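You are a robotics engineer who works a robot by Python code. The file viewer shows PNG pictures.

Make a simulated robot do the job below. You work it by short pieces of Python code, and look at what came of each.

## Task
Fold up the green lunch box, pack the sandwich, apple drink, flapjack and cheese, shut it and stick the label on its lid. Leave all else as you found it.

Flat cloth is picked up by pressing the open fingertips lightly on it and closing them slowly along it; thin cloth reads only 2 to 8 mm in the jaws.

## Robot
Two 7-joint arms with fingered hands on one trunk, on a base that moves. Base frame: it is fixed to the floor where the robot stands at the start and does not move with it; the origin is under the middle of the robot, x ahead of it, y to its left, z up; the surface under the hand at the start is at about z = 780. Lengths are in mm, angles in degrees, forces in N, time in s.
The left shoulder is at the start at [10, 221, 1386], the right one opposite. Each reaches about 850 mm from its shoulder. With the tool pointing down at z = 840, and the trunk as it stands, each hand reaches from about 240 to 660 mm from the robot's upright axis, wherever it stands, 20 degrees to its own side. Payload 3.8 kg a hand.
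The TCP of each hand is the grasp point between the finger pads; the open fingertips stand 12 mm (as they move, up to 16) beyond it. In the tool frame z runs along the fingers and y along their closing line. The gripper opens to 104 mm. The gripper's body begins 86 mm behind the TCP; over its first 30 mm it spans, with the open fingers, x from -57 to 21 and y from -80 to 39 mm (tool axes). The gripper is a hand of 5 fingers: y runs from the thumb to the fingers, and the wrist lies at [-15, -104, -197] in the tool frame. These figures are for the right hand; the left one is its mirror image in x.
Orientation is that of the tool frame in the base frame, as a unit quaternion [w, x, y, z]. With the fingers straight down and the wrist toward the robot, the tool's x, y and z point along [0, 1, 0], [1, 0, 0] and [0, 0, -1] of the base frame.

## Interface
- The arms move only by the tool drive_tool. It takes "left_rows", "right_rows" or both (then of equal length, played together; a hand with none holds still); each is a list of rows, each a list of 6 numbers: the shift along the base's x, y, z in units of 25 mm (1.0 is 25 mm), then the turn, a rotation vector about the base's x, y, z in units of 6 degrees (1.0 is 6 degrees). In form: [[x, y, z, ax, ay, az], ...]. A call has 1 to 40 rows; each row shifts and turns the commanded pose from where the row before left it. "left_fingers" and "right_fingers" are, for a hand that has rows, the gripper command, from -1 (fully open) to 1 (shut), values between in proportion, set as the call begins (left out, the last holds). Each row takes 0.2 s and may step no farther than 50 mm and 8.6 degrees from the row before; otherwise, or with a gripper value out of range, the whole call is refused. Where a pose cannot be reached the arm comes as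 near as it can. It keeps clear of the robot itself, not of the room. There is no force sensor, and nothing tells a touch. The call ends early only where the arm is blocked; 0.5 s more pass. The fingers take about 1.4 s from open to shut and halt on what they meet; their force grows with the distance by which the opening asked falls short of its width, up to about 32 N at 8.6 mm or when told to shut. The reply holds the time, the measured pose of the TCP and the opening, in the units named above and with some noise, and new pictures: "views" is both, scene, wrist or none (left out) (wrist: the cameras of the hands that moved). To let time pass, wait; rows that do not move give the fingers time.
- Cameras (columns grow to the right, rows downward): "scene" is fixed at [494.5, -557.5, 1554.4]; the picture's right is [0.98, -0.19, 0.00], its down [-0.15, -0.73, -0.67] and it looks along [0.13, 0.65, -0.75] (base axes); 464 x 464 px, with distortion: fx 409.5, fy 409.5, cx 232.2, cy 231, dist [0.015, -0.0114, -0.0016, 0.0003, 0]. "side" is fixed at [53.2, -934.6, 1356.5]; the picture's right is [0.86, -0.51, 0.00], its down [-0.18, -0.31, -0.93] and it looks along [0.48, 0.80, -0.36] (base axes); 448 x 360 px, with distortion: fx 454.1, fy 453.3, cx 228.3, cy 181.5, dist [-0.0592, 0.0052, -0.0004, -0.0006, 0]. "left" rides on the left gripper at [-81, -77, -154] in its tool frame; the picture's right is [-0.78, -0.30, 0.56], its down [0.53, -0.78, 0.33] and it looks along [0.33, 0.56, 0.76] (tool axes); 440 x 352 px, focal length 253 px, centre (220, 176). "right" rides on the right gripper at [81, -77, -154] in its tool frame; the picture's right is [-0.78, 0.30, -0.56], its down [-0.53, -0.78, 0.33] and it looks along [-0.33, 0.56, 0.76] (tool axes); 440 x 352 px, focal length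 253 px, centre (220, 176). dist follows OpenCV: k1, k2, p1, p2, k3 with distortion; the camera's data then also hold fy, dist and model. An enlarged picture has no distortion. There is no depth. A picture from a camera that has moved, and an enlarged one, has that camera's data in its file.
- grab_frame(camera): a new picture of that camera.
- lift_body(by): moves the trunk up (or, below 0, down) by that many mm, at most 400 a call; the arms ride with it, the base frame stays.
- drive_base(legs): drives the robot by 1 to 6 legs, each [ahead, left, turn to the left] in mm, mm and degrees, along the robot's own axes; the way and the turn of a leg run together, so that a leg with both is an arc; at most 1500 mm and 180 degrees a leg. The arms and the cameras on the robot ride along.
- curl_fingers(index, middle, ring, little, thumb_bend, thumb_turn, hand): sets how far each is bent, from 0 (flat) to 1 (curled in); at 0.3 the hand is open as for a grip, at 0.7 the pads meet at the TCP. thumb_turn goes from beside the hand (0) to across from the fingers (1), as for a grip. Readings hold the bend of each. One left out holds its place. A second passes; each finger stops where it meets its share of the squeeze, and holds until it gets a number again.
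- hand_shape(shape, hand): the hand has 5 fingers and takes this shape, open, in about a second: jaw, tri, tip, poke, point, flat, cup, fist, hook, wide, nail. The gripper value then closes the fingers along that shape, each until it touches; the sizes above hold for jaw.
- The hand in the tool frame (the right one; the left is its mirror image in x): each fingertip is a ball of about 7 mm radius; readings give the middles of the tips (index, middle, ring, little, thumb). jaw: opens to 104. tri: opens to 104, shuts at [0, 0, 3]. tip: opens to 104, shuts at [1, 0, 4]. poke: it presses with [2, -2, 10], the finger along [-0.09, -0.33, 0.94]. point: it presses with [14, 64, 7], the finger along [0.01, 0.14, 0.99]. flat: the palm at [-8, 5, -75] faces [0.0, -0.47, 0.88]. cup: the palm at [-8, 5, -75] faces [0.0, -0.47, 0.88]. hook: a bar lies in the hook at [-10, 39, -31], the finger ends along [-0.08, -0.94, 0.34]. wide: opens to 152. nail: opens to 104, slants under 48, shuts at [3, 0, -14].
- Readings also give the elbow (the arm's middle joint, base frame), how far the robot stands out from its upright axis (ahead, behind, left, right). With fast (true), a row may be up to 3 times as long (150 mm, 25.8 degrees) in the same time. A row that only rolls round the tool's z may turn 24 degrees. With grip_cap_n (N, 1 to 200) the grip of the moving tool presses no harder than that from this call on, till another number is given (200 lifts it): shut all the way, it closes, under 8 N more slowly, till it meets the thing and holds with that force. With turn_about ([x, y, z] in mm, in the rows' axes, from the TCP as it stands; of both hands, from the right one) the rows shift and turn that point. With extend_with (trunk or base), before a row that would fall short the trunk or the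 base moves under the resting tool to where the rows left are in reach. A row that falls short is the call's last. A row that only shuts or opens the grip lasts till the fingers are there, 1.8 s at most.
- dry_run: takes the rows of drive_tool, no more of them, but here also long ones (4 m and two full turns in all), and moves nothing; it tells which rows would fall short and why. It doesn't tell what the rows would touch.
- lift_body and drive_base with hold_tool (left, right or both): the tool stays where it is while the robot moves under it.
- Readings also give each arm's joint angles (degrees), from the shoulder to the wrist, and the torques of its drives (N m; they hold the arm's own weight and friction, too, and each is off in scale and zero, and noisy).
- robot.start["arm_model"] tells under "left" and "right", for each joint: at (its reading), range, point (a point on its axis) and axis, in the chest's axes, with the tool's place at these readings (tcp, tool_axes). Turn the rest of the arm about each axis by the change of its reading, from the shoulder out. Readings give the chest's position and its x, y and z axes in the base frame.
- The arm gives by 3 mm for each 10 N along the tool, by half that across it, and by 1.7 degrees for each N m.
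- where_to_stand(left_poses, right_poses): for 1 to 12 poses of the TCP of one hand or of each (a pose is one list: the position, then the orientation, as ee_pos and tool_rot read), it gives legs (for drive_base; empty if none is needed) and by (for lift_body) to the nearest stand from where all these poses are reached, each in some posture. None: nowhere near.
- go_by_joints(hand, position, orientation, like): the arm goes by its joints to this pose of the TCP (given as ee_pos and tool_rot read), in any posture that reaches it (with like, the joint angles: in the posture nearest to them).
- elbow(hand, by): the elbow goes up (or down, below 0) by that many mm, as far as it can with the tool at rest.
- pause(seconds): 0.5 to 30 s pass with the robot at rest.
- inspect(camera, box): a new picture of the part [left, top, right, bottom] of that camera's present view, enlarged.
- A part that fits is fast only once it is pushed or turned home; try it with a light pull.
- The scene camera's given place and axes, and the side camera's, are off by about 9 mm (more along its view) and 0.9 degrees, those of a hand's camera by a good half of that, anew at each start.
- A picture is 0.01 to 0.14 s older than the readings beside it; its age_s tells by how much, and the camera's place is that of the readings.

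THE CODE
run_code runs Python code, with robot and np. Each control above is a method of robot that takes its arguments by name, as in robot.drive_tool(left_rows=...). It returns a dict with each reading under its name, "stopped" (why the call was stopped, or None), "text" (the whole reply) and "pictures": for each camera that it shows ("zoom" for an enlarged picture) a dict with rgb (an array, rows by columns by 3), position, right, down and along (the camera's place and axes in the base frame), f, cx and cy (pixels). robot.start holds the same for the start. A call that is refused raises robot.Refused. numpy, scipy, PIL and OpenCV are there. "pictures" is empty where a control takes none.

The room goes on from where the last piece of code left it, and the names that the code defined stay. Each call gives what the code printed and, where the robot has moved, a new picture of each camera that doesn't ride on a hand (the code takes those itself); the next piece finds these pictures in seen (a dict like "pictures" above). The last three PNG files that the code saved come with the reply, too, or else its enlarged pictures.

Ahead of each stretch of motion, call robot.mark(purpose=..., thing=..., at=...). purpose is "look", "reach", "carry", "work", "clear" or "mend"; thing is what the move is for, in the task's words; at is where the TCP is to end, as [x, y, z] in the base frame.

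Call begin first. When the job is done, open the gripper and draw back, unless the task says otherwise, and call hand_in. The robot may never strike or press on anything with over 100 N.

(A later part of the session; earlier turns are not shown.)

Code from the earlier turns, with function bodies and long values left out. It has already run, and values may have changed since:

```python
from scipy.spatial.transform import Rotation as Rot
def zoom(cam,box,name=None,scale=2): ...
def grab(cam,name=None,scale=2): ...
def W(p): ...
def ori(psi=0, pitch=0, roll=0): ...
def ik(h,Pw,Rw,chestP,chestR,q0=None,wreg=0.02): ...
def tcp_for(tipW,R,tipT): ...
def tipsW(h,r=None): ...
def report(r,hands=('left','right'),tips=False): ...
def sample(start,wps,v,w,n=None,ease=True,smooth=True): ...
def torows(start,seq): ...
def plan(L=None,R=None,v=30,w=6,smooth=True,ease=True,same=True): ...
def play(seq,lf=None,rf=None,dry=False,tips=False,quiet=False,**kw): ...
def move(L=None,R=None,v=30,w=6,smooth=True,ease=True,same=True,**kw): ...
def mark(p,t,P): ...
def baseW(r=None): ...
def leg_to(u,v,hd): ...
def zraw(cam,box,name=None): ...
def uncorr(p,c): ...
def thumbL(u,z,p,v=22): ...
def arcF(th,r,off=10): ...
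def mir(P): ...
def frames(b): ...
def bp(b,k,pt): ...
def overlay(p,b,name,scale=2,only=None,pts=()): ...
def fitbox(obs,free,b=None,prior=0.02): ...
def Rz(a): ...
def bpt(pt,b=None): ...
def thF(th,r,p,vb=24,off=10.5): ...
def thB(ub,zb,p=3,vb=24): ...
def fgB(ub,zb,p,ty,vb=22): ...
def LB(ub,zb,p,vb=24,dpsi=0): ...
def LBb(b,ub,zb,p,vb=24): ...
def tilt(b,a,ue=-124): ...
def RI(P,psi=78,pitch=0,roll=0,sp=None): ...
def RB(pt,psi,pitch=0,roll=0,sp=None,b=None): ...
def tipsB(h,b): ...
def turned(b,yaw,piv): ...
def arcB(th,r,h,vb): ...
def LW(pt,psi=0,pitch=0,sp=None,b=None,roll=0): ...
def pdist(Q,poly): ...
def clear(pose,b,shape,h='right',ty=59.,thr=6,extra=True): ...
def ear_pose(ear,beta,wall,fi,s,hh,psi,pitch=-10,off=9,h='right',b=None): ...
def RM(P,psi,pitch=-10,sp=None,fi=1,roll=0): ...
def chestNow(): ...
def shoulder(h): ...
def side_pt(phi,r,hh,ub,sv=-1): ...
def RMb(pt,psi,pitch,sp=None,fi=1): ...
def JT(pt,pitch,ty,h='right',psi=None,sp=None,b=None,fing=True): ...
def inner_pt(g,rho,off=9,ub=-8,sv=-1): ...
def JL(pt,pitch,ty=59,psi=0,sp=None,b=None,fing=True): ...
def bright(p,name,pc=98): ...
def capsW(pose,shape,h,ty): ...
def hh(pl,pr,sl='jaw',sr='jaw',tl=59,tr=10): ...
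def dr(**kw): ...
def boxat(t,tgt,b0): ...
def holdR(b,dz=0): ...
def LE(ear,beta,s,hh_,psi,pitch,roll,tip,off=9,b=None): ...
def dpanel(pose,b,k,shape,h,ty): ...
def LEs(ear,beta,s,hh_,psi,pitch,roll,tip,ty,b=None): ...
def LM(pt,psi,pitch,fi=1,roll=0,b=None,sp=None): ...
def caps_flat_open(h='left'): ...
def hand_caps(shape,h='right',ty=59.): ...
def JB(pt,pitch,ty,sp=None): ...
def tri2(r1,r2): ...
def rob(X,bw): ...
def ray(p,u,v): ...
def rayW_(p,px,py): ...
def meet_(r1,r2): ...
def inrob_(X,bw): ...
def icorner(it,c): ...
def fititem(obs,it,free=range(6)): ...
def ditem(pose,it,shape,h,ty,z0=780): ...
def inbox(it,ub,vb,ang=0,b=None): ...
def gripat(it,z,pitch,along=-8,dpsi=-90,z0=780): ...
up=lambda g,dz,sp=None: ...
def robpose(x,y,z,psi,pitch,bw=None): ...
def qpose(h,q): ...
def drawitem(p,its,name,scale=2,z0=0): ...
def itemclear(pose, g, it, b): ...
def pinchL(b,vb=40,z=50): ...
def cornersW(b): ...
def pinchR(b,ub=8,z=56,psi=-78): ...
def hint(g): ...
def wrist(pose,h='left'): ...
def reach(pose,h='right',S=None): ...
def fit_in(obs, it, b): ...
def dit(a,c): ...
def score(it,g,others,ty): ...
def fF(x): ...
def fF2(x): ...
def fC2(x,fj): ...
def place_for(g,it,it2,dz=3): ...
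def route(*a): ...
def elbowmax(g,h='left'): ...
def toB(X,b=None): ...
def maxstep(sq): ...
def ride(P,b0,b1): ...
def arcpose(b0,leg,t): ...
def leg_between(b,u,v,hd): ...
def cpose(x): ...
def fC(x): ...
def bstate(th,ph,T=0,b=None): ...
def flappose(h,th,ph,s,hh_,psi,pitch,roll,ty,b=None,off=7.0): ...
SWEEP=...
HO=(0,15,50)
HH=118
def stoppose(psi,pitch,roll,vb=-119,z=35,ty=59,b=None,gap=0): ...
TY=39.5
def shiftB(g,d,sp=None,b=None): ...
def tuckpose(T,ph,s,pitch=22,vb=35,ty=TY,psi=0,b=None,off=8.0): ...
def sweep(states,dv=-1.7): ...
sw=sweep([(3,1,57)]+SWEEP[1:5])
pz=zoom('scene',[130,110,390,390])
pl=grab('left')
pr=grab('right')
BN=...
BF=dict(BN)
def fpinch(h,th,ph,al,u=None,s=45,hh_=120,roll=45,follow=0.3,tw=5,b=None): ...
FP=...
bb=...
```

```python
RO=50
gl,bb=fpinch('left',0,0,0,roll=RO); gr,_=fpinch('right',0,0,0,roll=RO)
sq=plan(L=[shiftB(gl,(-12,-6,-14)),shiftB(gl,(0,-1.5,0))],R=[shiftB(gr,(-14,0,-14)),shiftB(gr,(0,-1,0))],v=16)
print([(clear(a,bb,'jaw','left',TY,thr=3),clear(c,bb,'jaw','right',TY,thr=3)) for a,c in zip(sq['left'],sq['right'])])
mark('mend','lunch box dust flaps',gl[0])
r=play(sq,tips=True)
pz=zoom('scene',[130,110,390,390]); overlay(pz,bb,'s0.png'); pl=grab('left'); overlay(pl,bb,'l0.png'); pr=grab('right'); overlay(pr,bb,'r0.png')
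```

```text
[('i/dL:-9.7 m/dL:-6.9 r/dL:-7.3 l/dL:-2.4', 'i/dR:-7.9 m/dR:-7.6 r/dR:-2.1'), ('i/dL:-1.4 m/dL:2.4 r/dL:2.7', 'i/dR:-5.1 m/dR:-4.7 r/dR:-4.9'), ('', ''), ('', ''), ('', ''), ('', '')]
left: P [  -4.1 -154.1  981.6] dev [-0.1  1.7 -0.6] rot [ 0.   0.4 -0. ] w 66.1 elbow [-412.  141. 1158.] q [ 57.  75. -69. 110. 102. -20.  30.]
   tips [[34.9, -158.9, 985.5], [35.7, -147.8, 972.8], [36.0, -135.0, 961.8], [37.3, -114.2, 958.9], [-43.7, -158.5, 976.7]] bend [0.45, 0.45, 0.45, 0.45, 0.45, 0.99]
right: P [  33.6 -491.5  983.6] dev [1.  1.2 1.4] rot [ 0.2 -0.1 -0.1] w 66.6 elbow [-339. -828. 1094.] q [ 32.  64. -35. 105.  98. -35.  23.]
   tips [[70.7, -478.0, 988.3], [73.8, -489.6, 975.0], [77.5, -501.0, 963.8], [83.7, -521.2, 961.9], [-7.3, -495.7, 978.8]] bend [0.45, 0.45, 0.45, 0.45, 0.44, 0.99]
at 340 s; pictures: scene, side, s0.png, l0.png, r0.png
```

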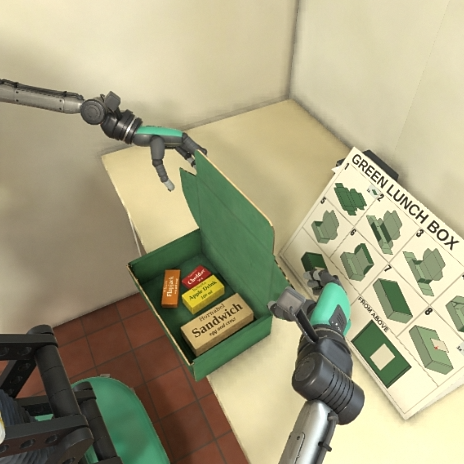

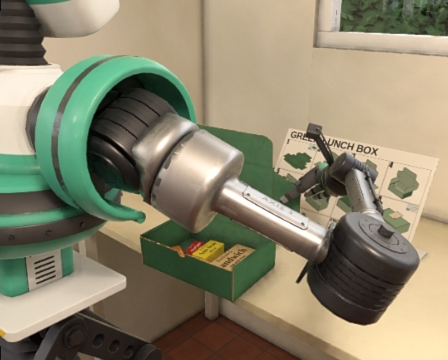

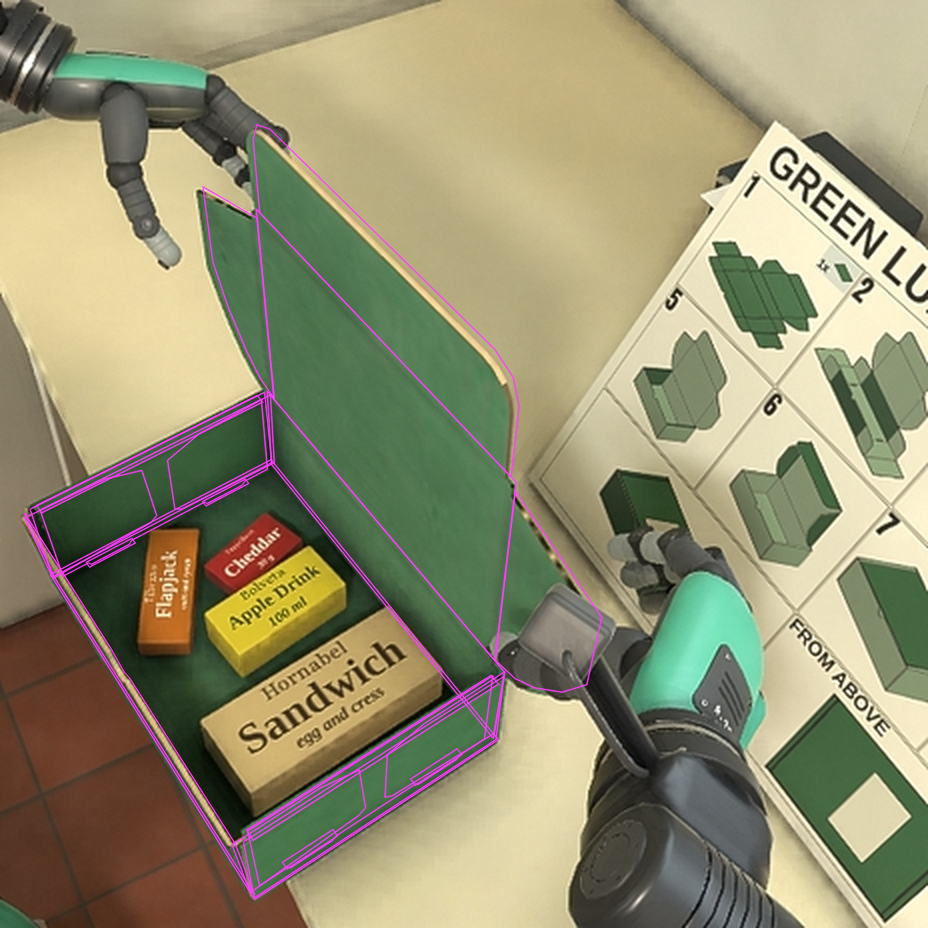

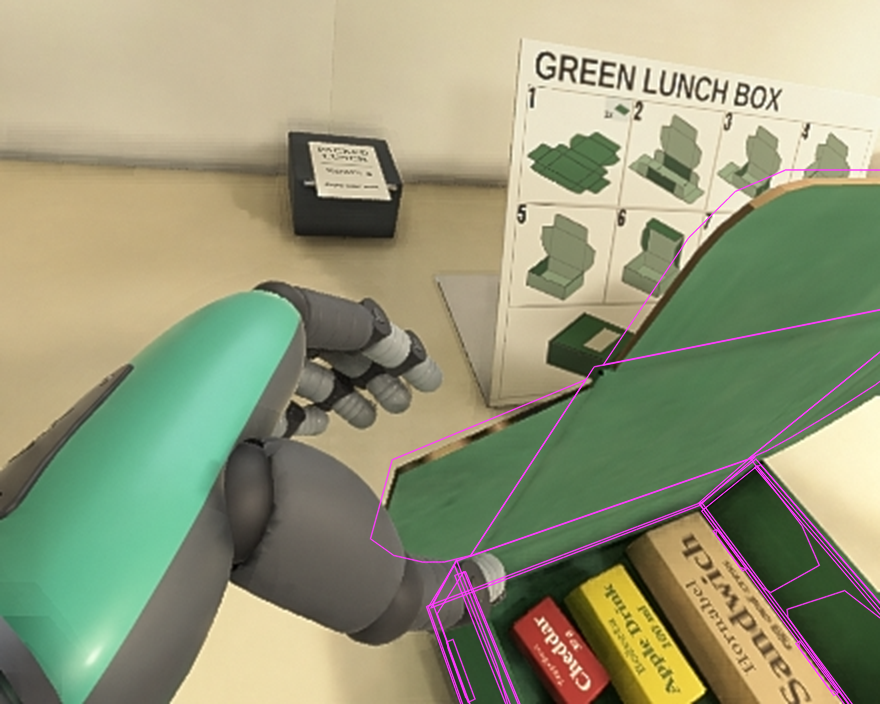

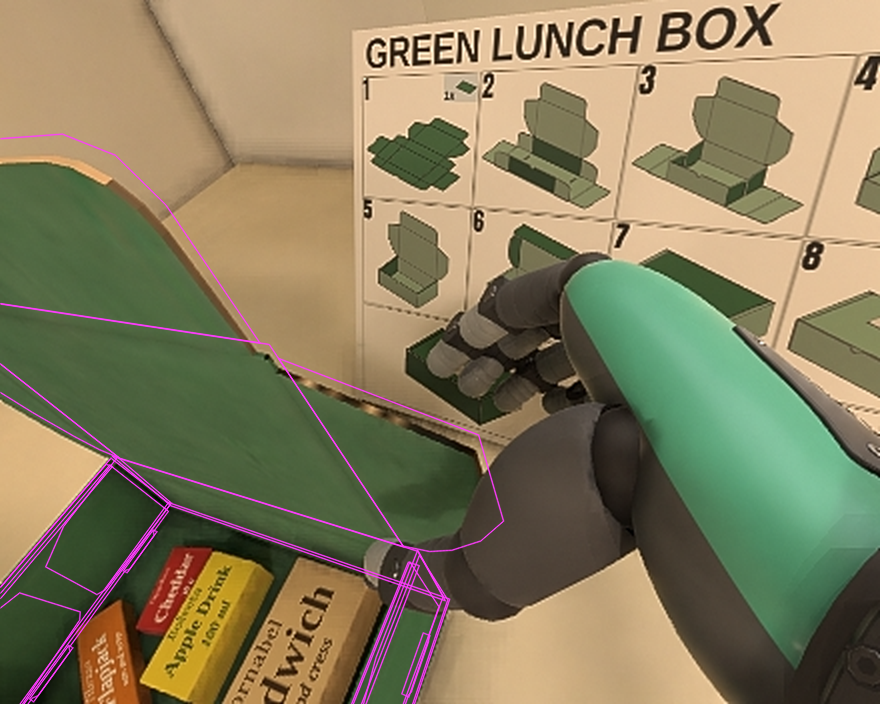

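```python
r=robot.drive_tool(left_rows=[[0]*6],right_rows=[[0]*6],left_fingers=1,right_fingers=1,grip_cap_n=22); report(r,tips=True)
def fp(states,dv=(-1.5,-1),**kw): return {h:[shiftB(fpinch(h,*a,roll=RO,**kw)[0],(0,d,0)) for a in states] for h,d in zip(('left','right'),dv)}
S1=[(15,0,19,-68),(30,0,34,-59),(50,1,50,-48)]
w=fp(S1); t=dr(L=w['left'],R=w['right'],v=12,w=5); print(t)
if 'every row' in t[1]:
    mark('work','lunch box dust flaps',w['left'][-1][0])
    r=move(L=w['left'],R=w['right'],v=12,w=5,tips=True)
    bb=bstate(50,1,b=dict(BF,u=-48))
    pz=zoom('scene',[130,110,390,390]); overlay(pz,bb,'s0.png'); pl=grab('left'); overlay(pl,bb,'l0.png'); pr=grab('right'); overlay(pr,bb,'r0.png')
```

```text
left: P [  -4.5 -154.5  981.7] dev [-0.4  1.3 -0.5] rot [-0.   0.2 -0.1] w 0.0 elbow [-413.  142. 1159.] q [ 57.  75. -69. 111. 102. -20.  30.]
   tips [[-1.5, -160.8, 983.0], [-0.7, -149.1, 972.1], [-2.8, -136.4, 960.6], [-2.0, -117.5, 957.3], [-13.2, -157.1, 978.7]] bend [0.7, 0.71, 0.72, 0.72, 0.68, 1.0]
right: P [  34.  -491.7  983.7] dev [1.5 1.  1.5] rot [ 0.1 -0.2  0. ] w 0.0 elbow [-344. -824. 1096.] q [ 32.  63. -35. 105.  98. -35.  23.]
   tips [[34.9, -482.3, 989.1], [37.3, -496.1, 973.1], [38.3, -509.0, 962.7], [44.0, -526.8, 960.2], [24.5, -490.5, 980.9]] bend [0.71, 0.71, 0.71, 0.72, 0.68, 1.0]
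(12, 'every row is in reach')
left: P [ -14.9 -172.1  985.2] dev [-1.4  4.8  3.6] rot [ 0.1 -0.6  0.3] w 0.0 elbow [-389.  111. 1089.] q [ 40.  60. -60. 134.  -1. -75. 138.]
   tips [[-7.2, -173.8, 986.1], [-16.4, -165.7, 975.6], [-29.1, -159.4, 964.1], [-41.4, -146.5, 960.5], [-17.9, -179.6, 984.2]] bend [0.7, 0.71, 0.72, 0.72, 0.69, 1.0]
right: P [  19.5 -480.2  987. ] dev [-0.  -0.3  5.4] rot [-0.4 -0.5  0.1] w 0.0 elbow [-370. -782. 1017.] q [ 15.  48. -30. 132.  -0. -67. 115.]
   tips [[25.2, -480.8, 987.1], [18.2, -485.6, 976.4], [9.2, -494.8, 965.9], [-0.7, -510.6, 963.4], [13.8, -473.4, 984.6]] bend [0.71, 0.71, 0.72, 0.72, 0.68, 1.0]
at 346 s; pictures: scene, side, s0.png, l0.png, r0.png
```

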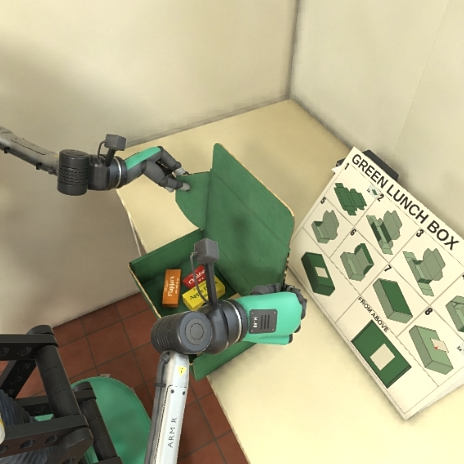

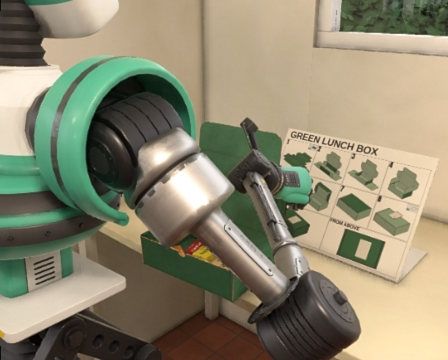

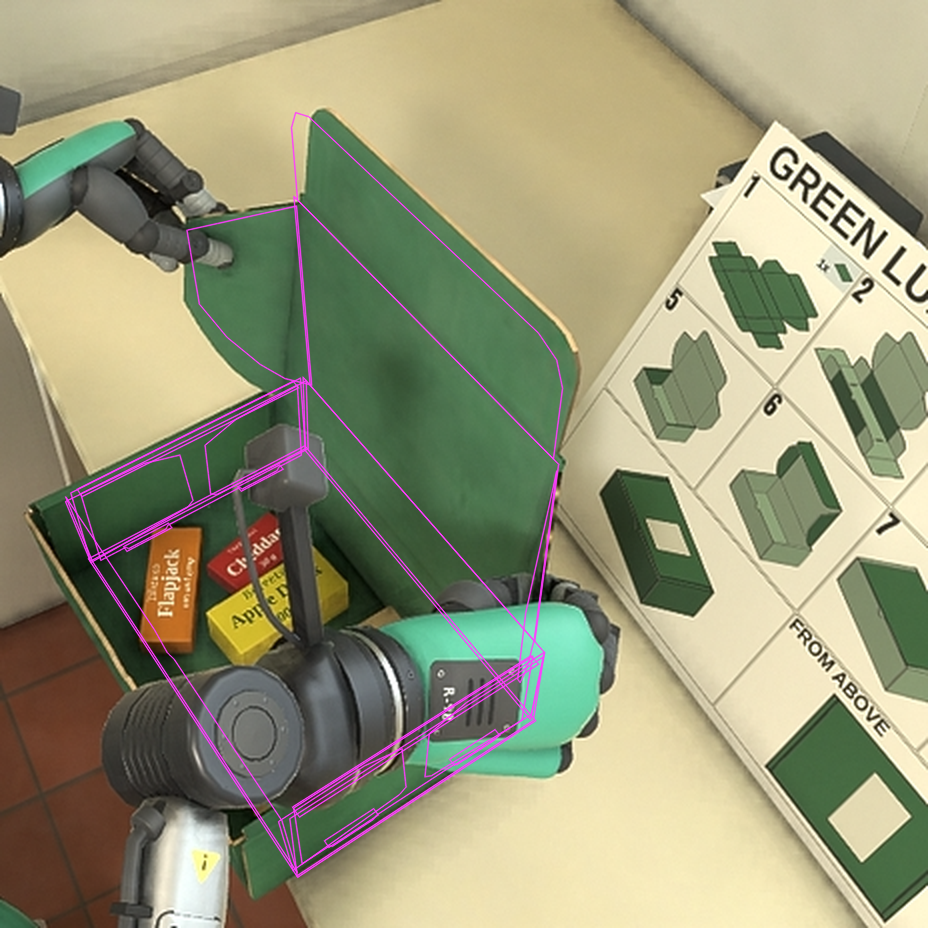

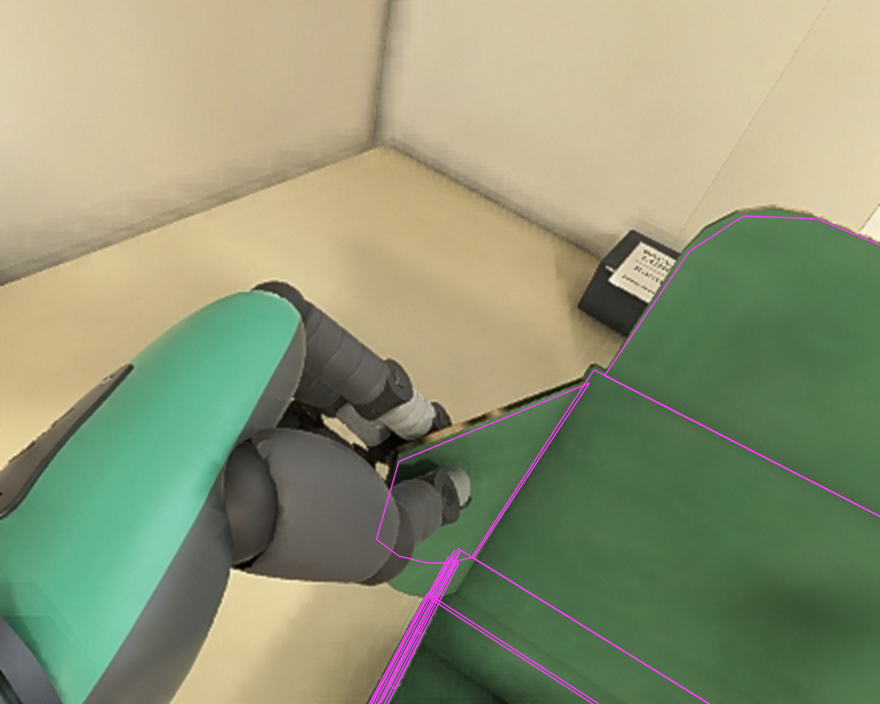

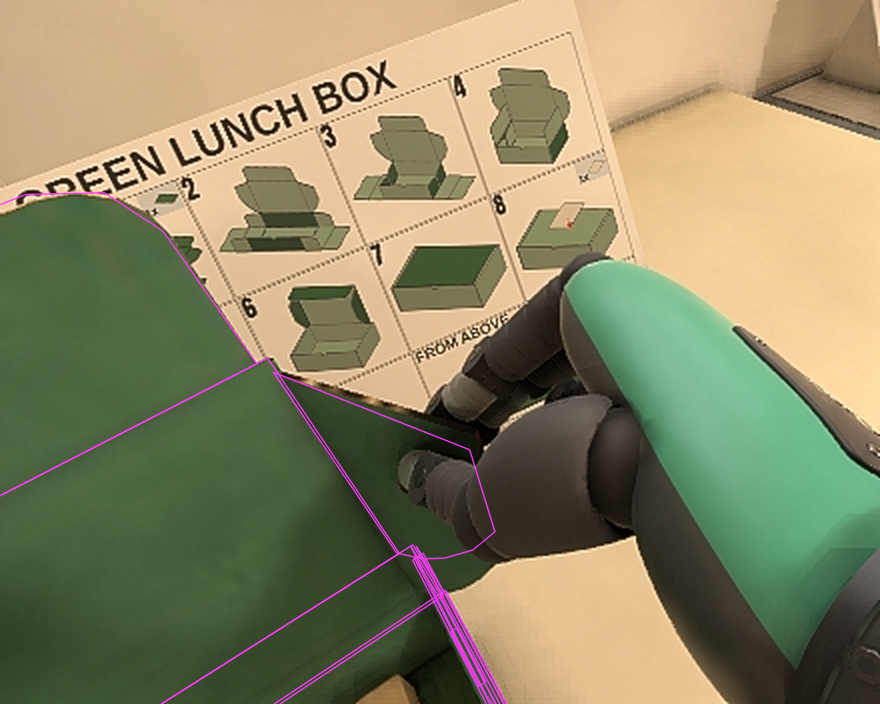

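```python
BN=fitbox([(pz,'oR',(-87,-134,-3),255,899),(pz,'F',(-165,-131,-1.5),234,843),(pz,'F',(-165,131,-1.5),25,511),(pz,'dL',(304,191,0),187,219),(pz,'lid',(335,122,0),301,197),(pz,'lid',(335,-122,0),563,459),(pl,'dL',(304,191,0),394,449),(pl,'lid',(335,122,0),591,367),(pr,'dR',(304,-191,0),477,434),(pr,'lid',(335,-122,0),271,360)],['u','v','yaw','lid','dL','dR'],dict(BF,lid=-8,dL=50,dR=50),prior=0.01)
overlay(pz,BN,'s0.png'); overlay(pl,BN,'l0.png'); overlay(pr,BN,'r0.png')
def onflap(h,b):
    Rk,tk=frames(b)['dL' if h=='left' else 'dR']; Y=(tipsW(h)-tk)@Rk; return np.round(np.c_[np.abs(Y[:,1])-122,Y[:,0]-166,Y[:,2]+1.5],1)
print(onflap('left',BN),onflap('right',BN))
```

```text
{'u': -73.5, 'v': -333.1, 'yaw': 5.5, 'lid': -7.0, 'dL': 50.0, 'dR': 44.9} res [ 0.9  1.4 -0.8  0.9  1.4  0.4 -1.2  0.1 -0.7 -1.3 -1.7  2.3  1.6 -1.1  0.6 -1.  -1.3 -0.5 -1.7  0.1]
[[ 40.5 123.4  -5.5]
 [ 51.4 111.7  -7.9]
 [ 64.   98.6  -7.1]
 [ 80.9  93.3 -11.3]
 [ 45.7 119.8   5.2]] [[ 42.  124.8  -6.7]
 [ 49.  113.1  -5.6]
 [ 60.6 101.3  -5.6]
 [ 78.7  97.1  -8.3]
 [ 43.1 120.7   6.4]]
at 346 s; pictures: s0.png, l0.png, r0.png
```

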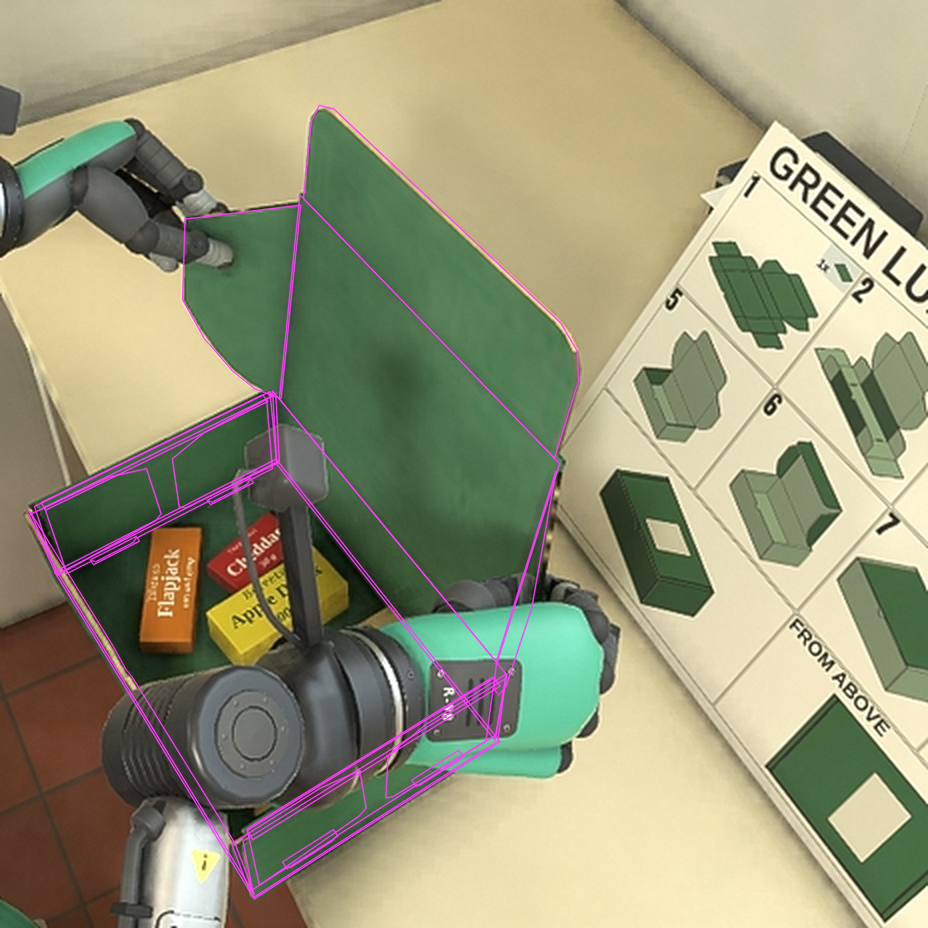

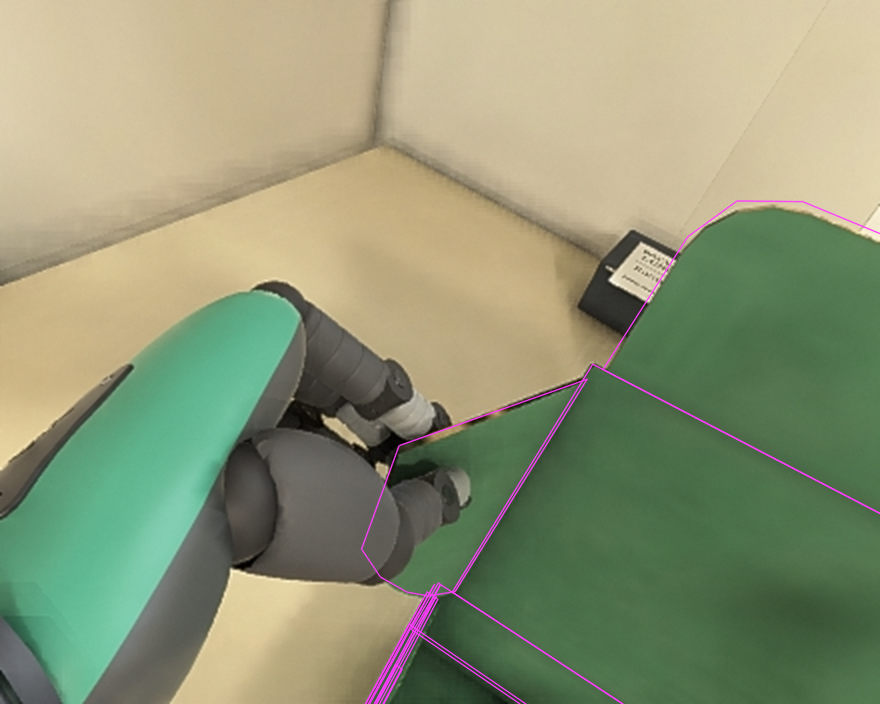

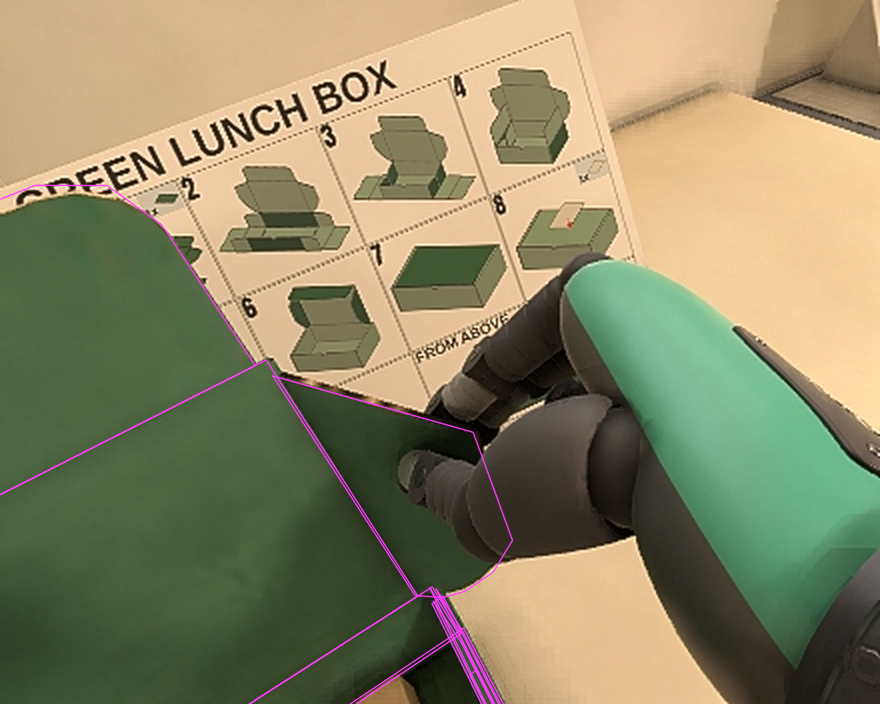

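```python
BF.update(u=-73.5,v=-333.1,yaw=5.7); BX=dict(BF)
S2=[(68,-3,56,-68),(86,0,60,-70),(103,3,62,-70)]
S3=[(103,15,62,-68),(103,28,62,-62),(103,40,62,-35),(103,50,62,5)]
w=fp(S2,dv=(-1.8,-0.5),s=44); w3=fp(S3,dv=(-1.8,-0.5),s=44)
print([hh(a,c,tl=8,tr=8) for a,c in zip(w['left']+w3['left'],w['right']+w3['right'])],[reach(a,'left') for a in w['left']+w3['left']])
t=dr(L=w['left']+w3['left'],R=w['right']+w3['right'],v=8,w=4); print(t)
if 'every row' in t[1]:
    mark('work','lunch box dust flaps',w['left'][-1][0])
    r=move(L=w['left'],R=w['right'],v=8,w=4,tips=True,grip_cap_n=15)
    bb=bstate(100,3)
    pz=zoom('scene',[110,110,370,390]); overlay(pz,bb,'s0.png'); pl=grab('left'); overlay(pl,bb,'l0.png'); pr=grab('right'); overlay(pr,bb,'r0.png')
```

```text
[(175, 'cam', 'cam'), (131, 'cam', 'cam'), (92, 'wrist', 'wrist'), (92, 'wrist', 'wrist'), (92, 'wrist', 'wrist'), (92, 'wrist', 'wrist'), (92, 'wrist', 'wrist')] [293, 293, 298, 290, 295, 324, 363]
(23, 'every row is in reach')
left: P [ -44.4 -210.7  983.6] dev [-1.5  7.6  3.8] rot [ 0.2 -0.4  1.7] w 0.0 elbow [-351.   54. 1036.] q [  41.   44.  -66.  135.  -13. -101.  142.]
   tips [[-31.6, -203.7, 984.8], [-45.6, -205.1, 972.3], [-60.8, -203.0, 963.0], [-75.8, -191.6, 958.6], [-45.3, -218.5, 983.7]] bend [0.62, 0.71, 0.72, 0.72, 0.69, 1.0]
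right: P [ -19.8 -449.1  985.5] dev [ 0.8 -6.5  5.7] rot [-0.5 -0.8 -1.8] w 0.0 elbow [-368. -717.  966.] q [ 16.  33. -42. 135. -24. -90. 121.]
   tips [[-6.2, -453.6, 988.2], [-17.9, -457.0, 975.2], [-34.8, -458.7, 964.9], [-46.5, -473.4, 961.4], [-21.0, -441.5, 985.6]] bend [0.62, 0.7, 0.72, 0.72, 0.69, 1.0]
at 348 s; pictures: scene, side, s0.png, l0.png, r0.png
```

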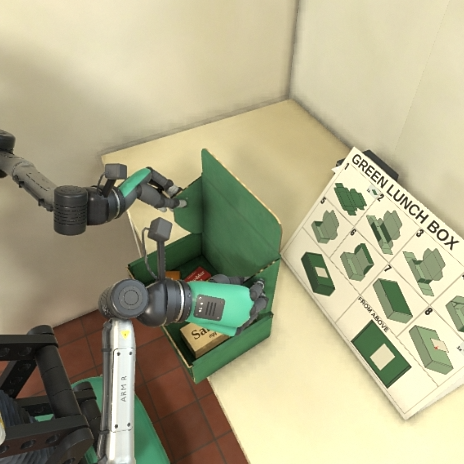

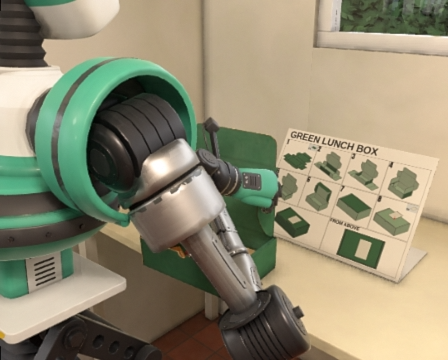

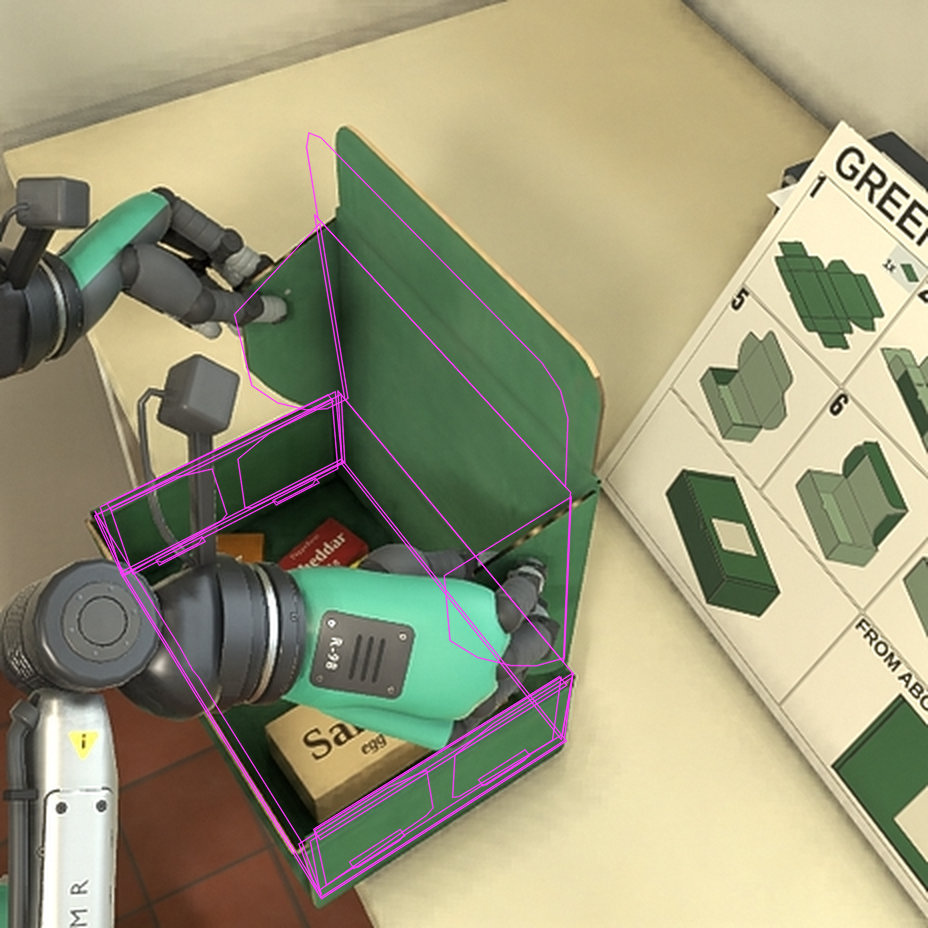

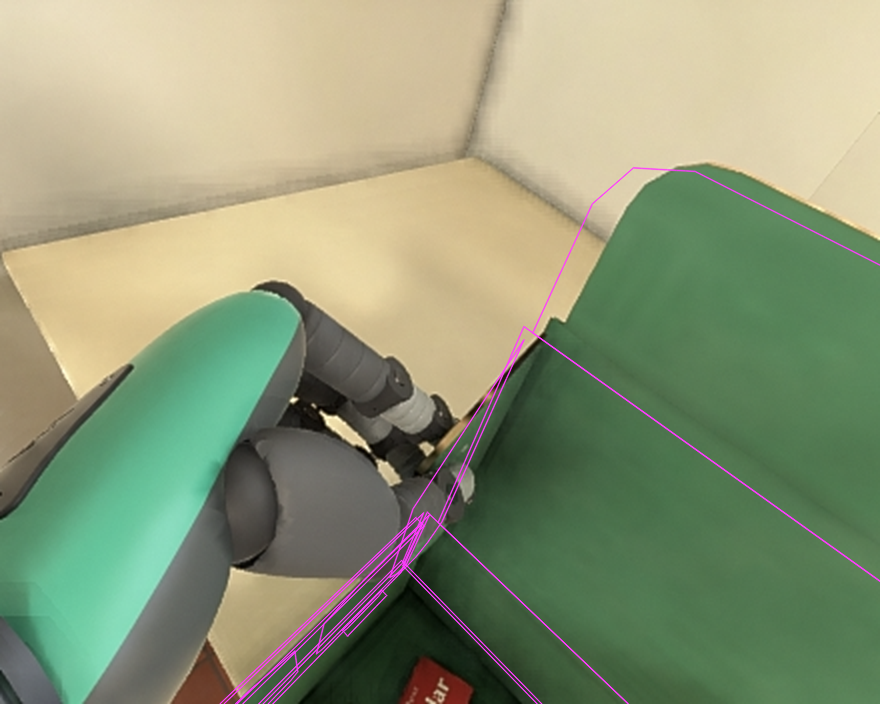

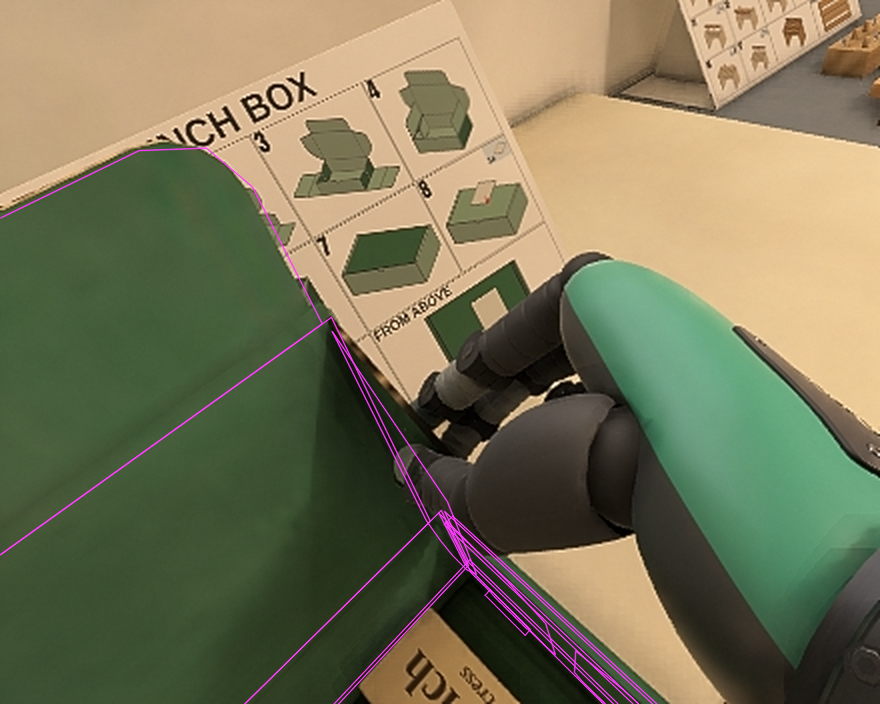

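```python
pz2=zoom('scene',[165,175,235,260],'s1.png'); pz3=zoom('scene',[225,245,300,330],'s2.png')
BN=fitbox([(pz,'oR',(-87,-134,-3),318,907),(pz,'oR',(87,-134,-3),566,743),(pz,'F',(-165,-131,-1.5),296,852),(pz,'F',(-165,131,-1.5),90,519),(pz,'lid',(335,122,0),337,209),(pz,'lid',(335,-122,0),598,482),(pl,'dL',(304,191,0),424,468),(pl,'lid',(335,122,0),553,320),(pr,'dR',(304,-191,0),447,450),(pr,'lid',(335,-122,0),329,317)],['u','v','yaw','lid','dL','dR'],dict(BF,lid=-3,dL=90,dR=90),prior=0.01)
print(onflap('left',BN),onflap('right',BN)); print(tipsB('left',BN),tipsB('right',BN)); overlay(pl,BN,'l0.png')
```

```text
{'u': -76.2, 'v': -335.6, 'yaw': 5.6, 'lid': -0.7, 'dL': 93.2, 'dR': 93.0} res [ 1.4  0.4 -0.5  4.5  0.1 -0.4  0.3 -1.7 -0.5 -0.4 -1.8  0.9 -0.4  0.6 -1.9 -1.5  0.7  0.8 -3.7 -6.1]
[[ 37.5 123.4  -7. ]
 [ 51.  110.3  -7.8]
 [ 65.2 100.4 -12.2]
 [ 78.1  95.4 -25.7]
 [ 53.2 121.6   5.6]] [[ 36.8 126.8  -4.2]
 [ 48.1 113.3  -7.1]
 [ 64.6 102.3  -7.9]
 [ 76.9  98.3 -22.1]
 [ 51.  123.6   8.6]]
[[ 57.2 126.9 201.8]
 [ 43.1 126.9 189.3]
 [ 28.3 130.5 180. ]
 [ 14.5 143.3 175.6]
 [ 42.2 113.5 200.7]] [[  58.2 -124.3  205.2]
 [  46.2 -126.5  192.2]
 [  29.2 -126.6  181.9]
 [  16.1 -140.1  178.4]
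 [  44.6 -110.8  202.6]]
at 348 s; pictures: s1.png, s2.png, l0.png
```

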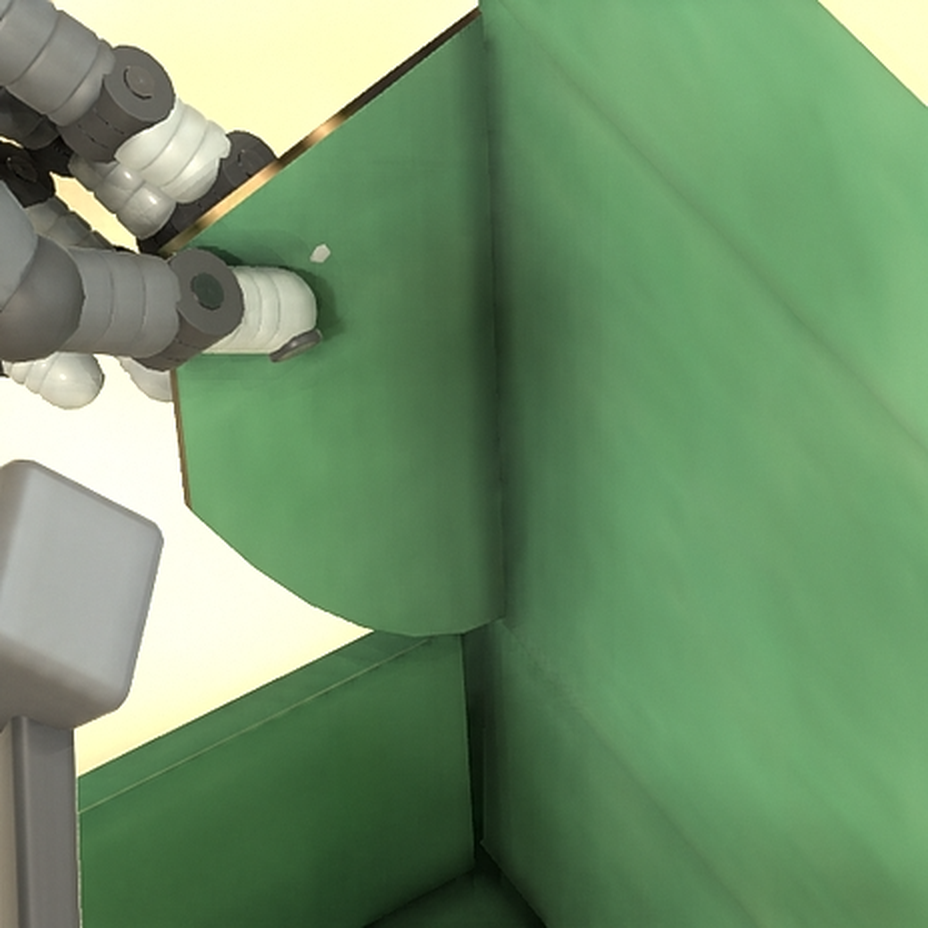

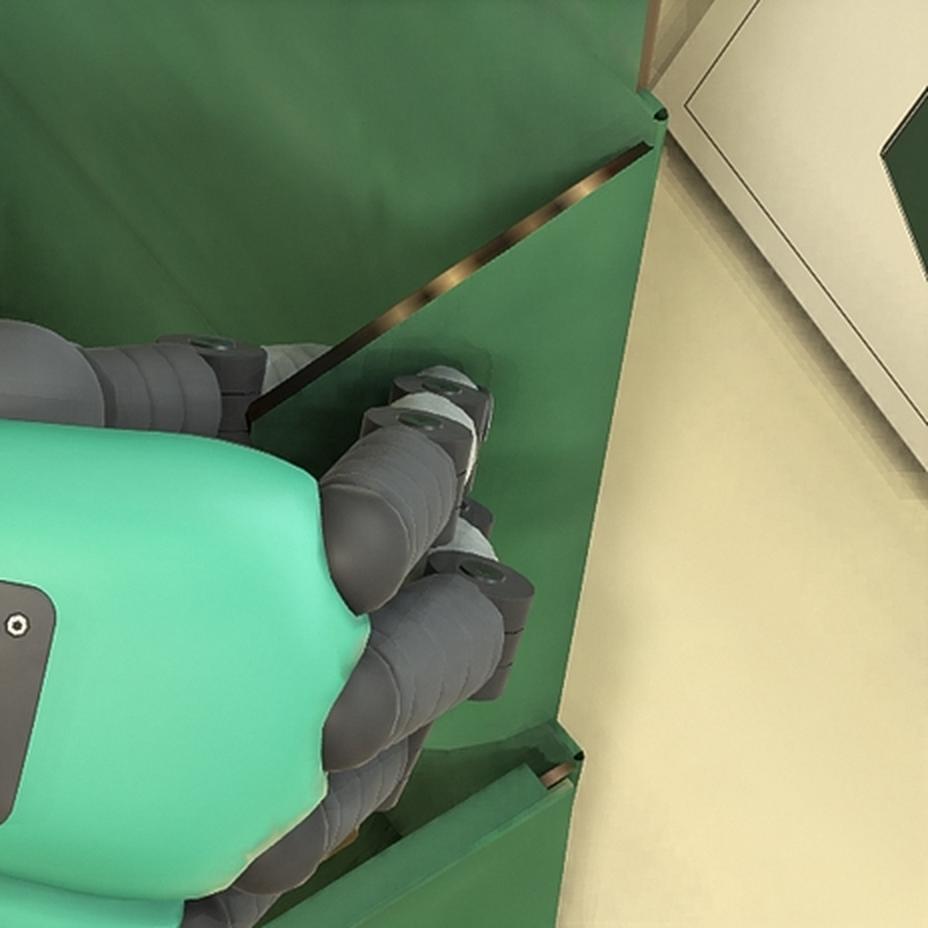

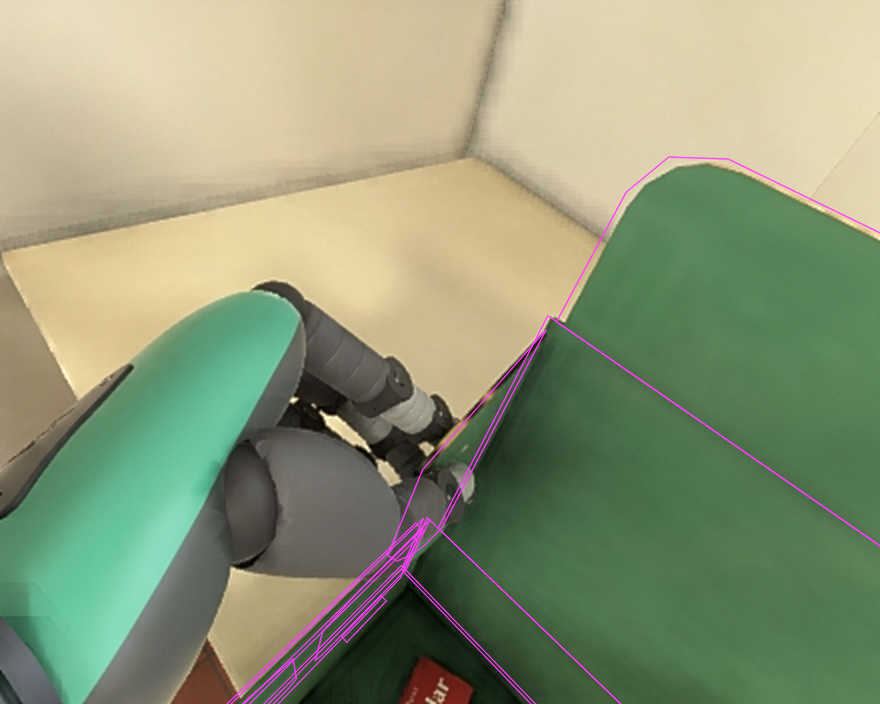

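```python
BF.update(u=-76,v=-335.0,yaw=5.7); BX=dict(BF)
S3=[(102,6,65,-72),(102,16,66,-72),(102,28,66,-69)]
S4=[(102,38,66,-45),(102,48,66,5)]
w=fp(S3,dv=(-1.0,0),s=45); w3=fp(S4,dv=(-1.0,0),s=45)
print([hh(a,c,tl=8,tr=8) for a,c in zip(w['left']+w3['left'],w['right']+w3['right'])],[reach(a,'left') for a in w['left']+w3['left']])
t=dr(L=w['left']+w3['left'],R=w['right']+w3['right'],v=8,w=4); print(t)
if 'every row' in t[1]:
    mark('work','lunch box lid',w3['left'][-1][0])
    r=move(L=w['left'],R=w['right'],v=8,w=3,tips=True,grip_cap_n=9)
    bb=bstate(98,27)
    pz=zoom('scene',[110,130,350,390]); overlay(pz,bb,'s0.png'); pz2=zoom('scene',[145,195,225,275],'s1.png'); pz3=zoom('scene',[205,270,285,350],'s2.png')
```

```text
[(68, 'wrist', 'wrist'), (60, 'wrist', 'wrist'), (60, 'wrist', 'wrist'), (60, 'wrist', 'wrist'), (60, 'wrist', 'wrist')] [296, 292, 296, 320, 364]
(17, 'every row is in reach')
left: P [ -92.5 -217.9  952.3] dev [-4.2  5.7  5.2] rot [-0.3 -1.2  0.9] w 0.0 elbow [-397.   42.  995.] q [  26.   42.  -70.  135.  -38. -101.  147.]
   tips [[-81.9, -212.6, 955.5], [-93.6, -213.3, 941.7], [-106.1, -211.0, 929.5], [-120.9, -200.5, 923.0], [-93.7, -229.8, 948.3]] bend [0.63, 0.72, 0.72, 0.72, 0.68, 1.0]
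right: P [ -66.6 -452.1  952.3] dev [-0.8 -3.2  5.2] rot [-0. -1. -1.] w 0.0 elbow [-411. -738.  966.] q [  6.  38. -50. 137. -44. -86. 136.]
   tips [[-53.2, -456.4, 956.8], [-66.7, -458.3, 941.5], [-79.2, -462.7, 929.0], [-91.0, -474.4, 924.2], [-70.7, -442.0, 948.8]] bend [0.64, 0.71, 0.72, 0.72, 0.68, 1.0]
at 350 s; pictures: scene, side, s0.png, s1.png, s2.png
```

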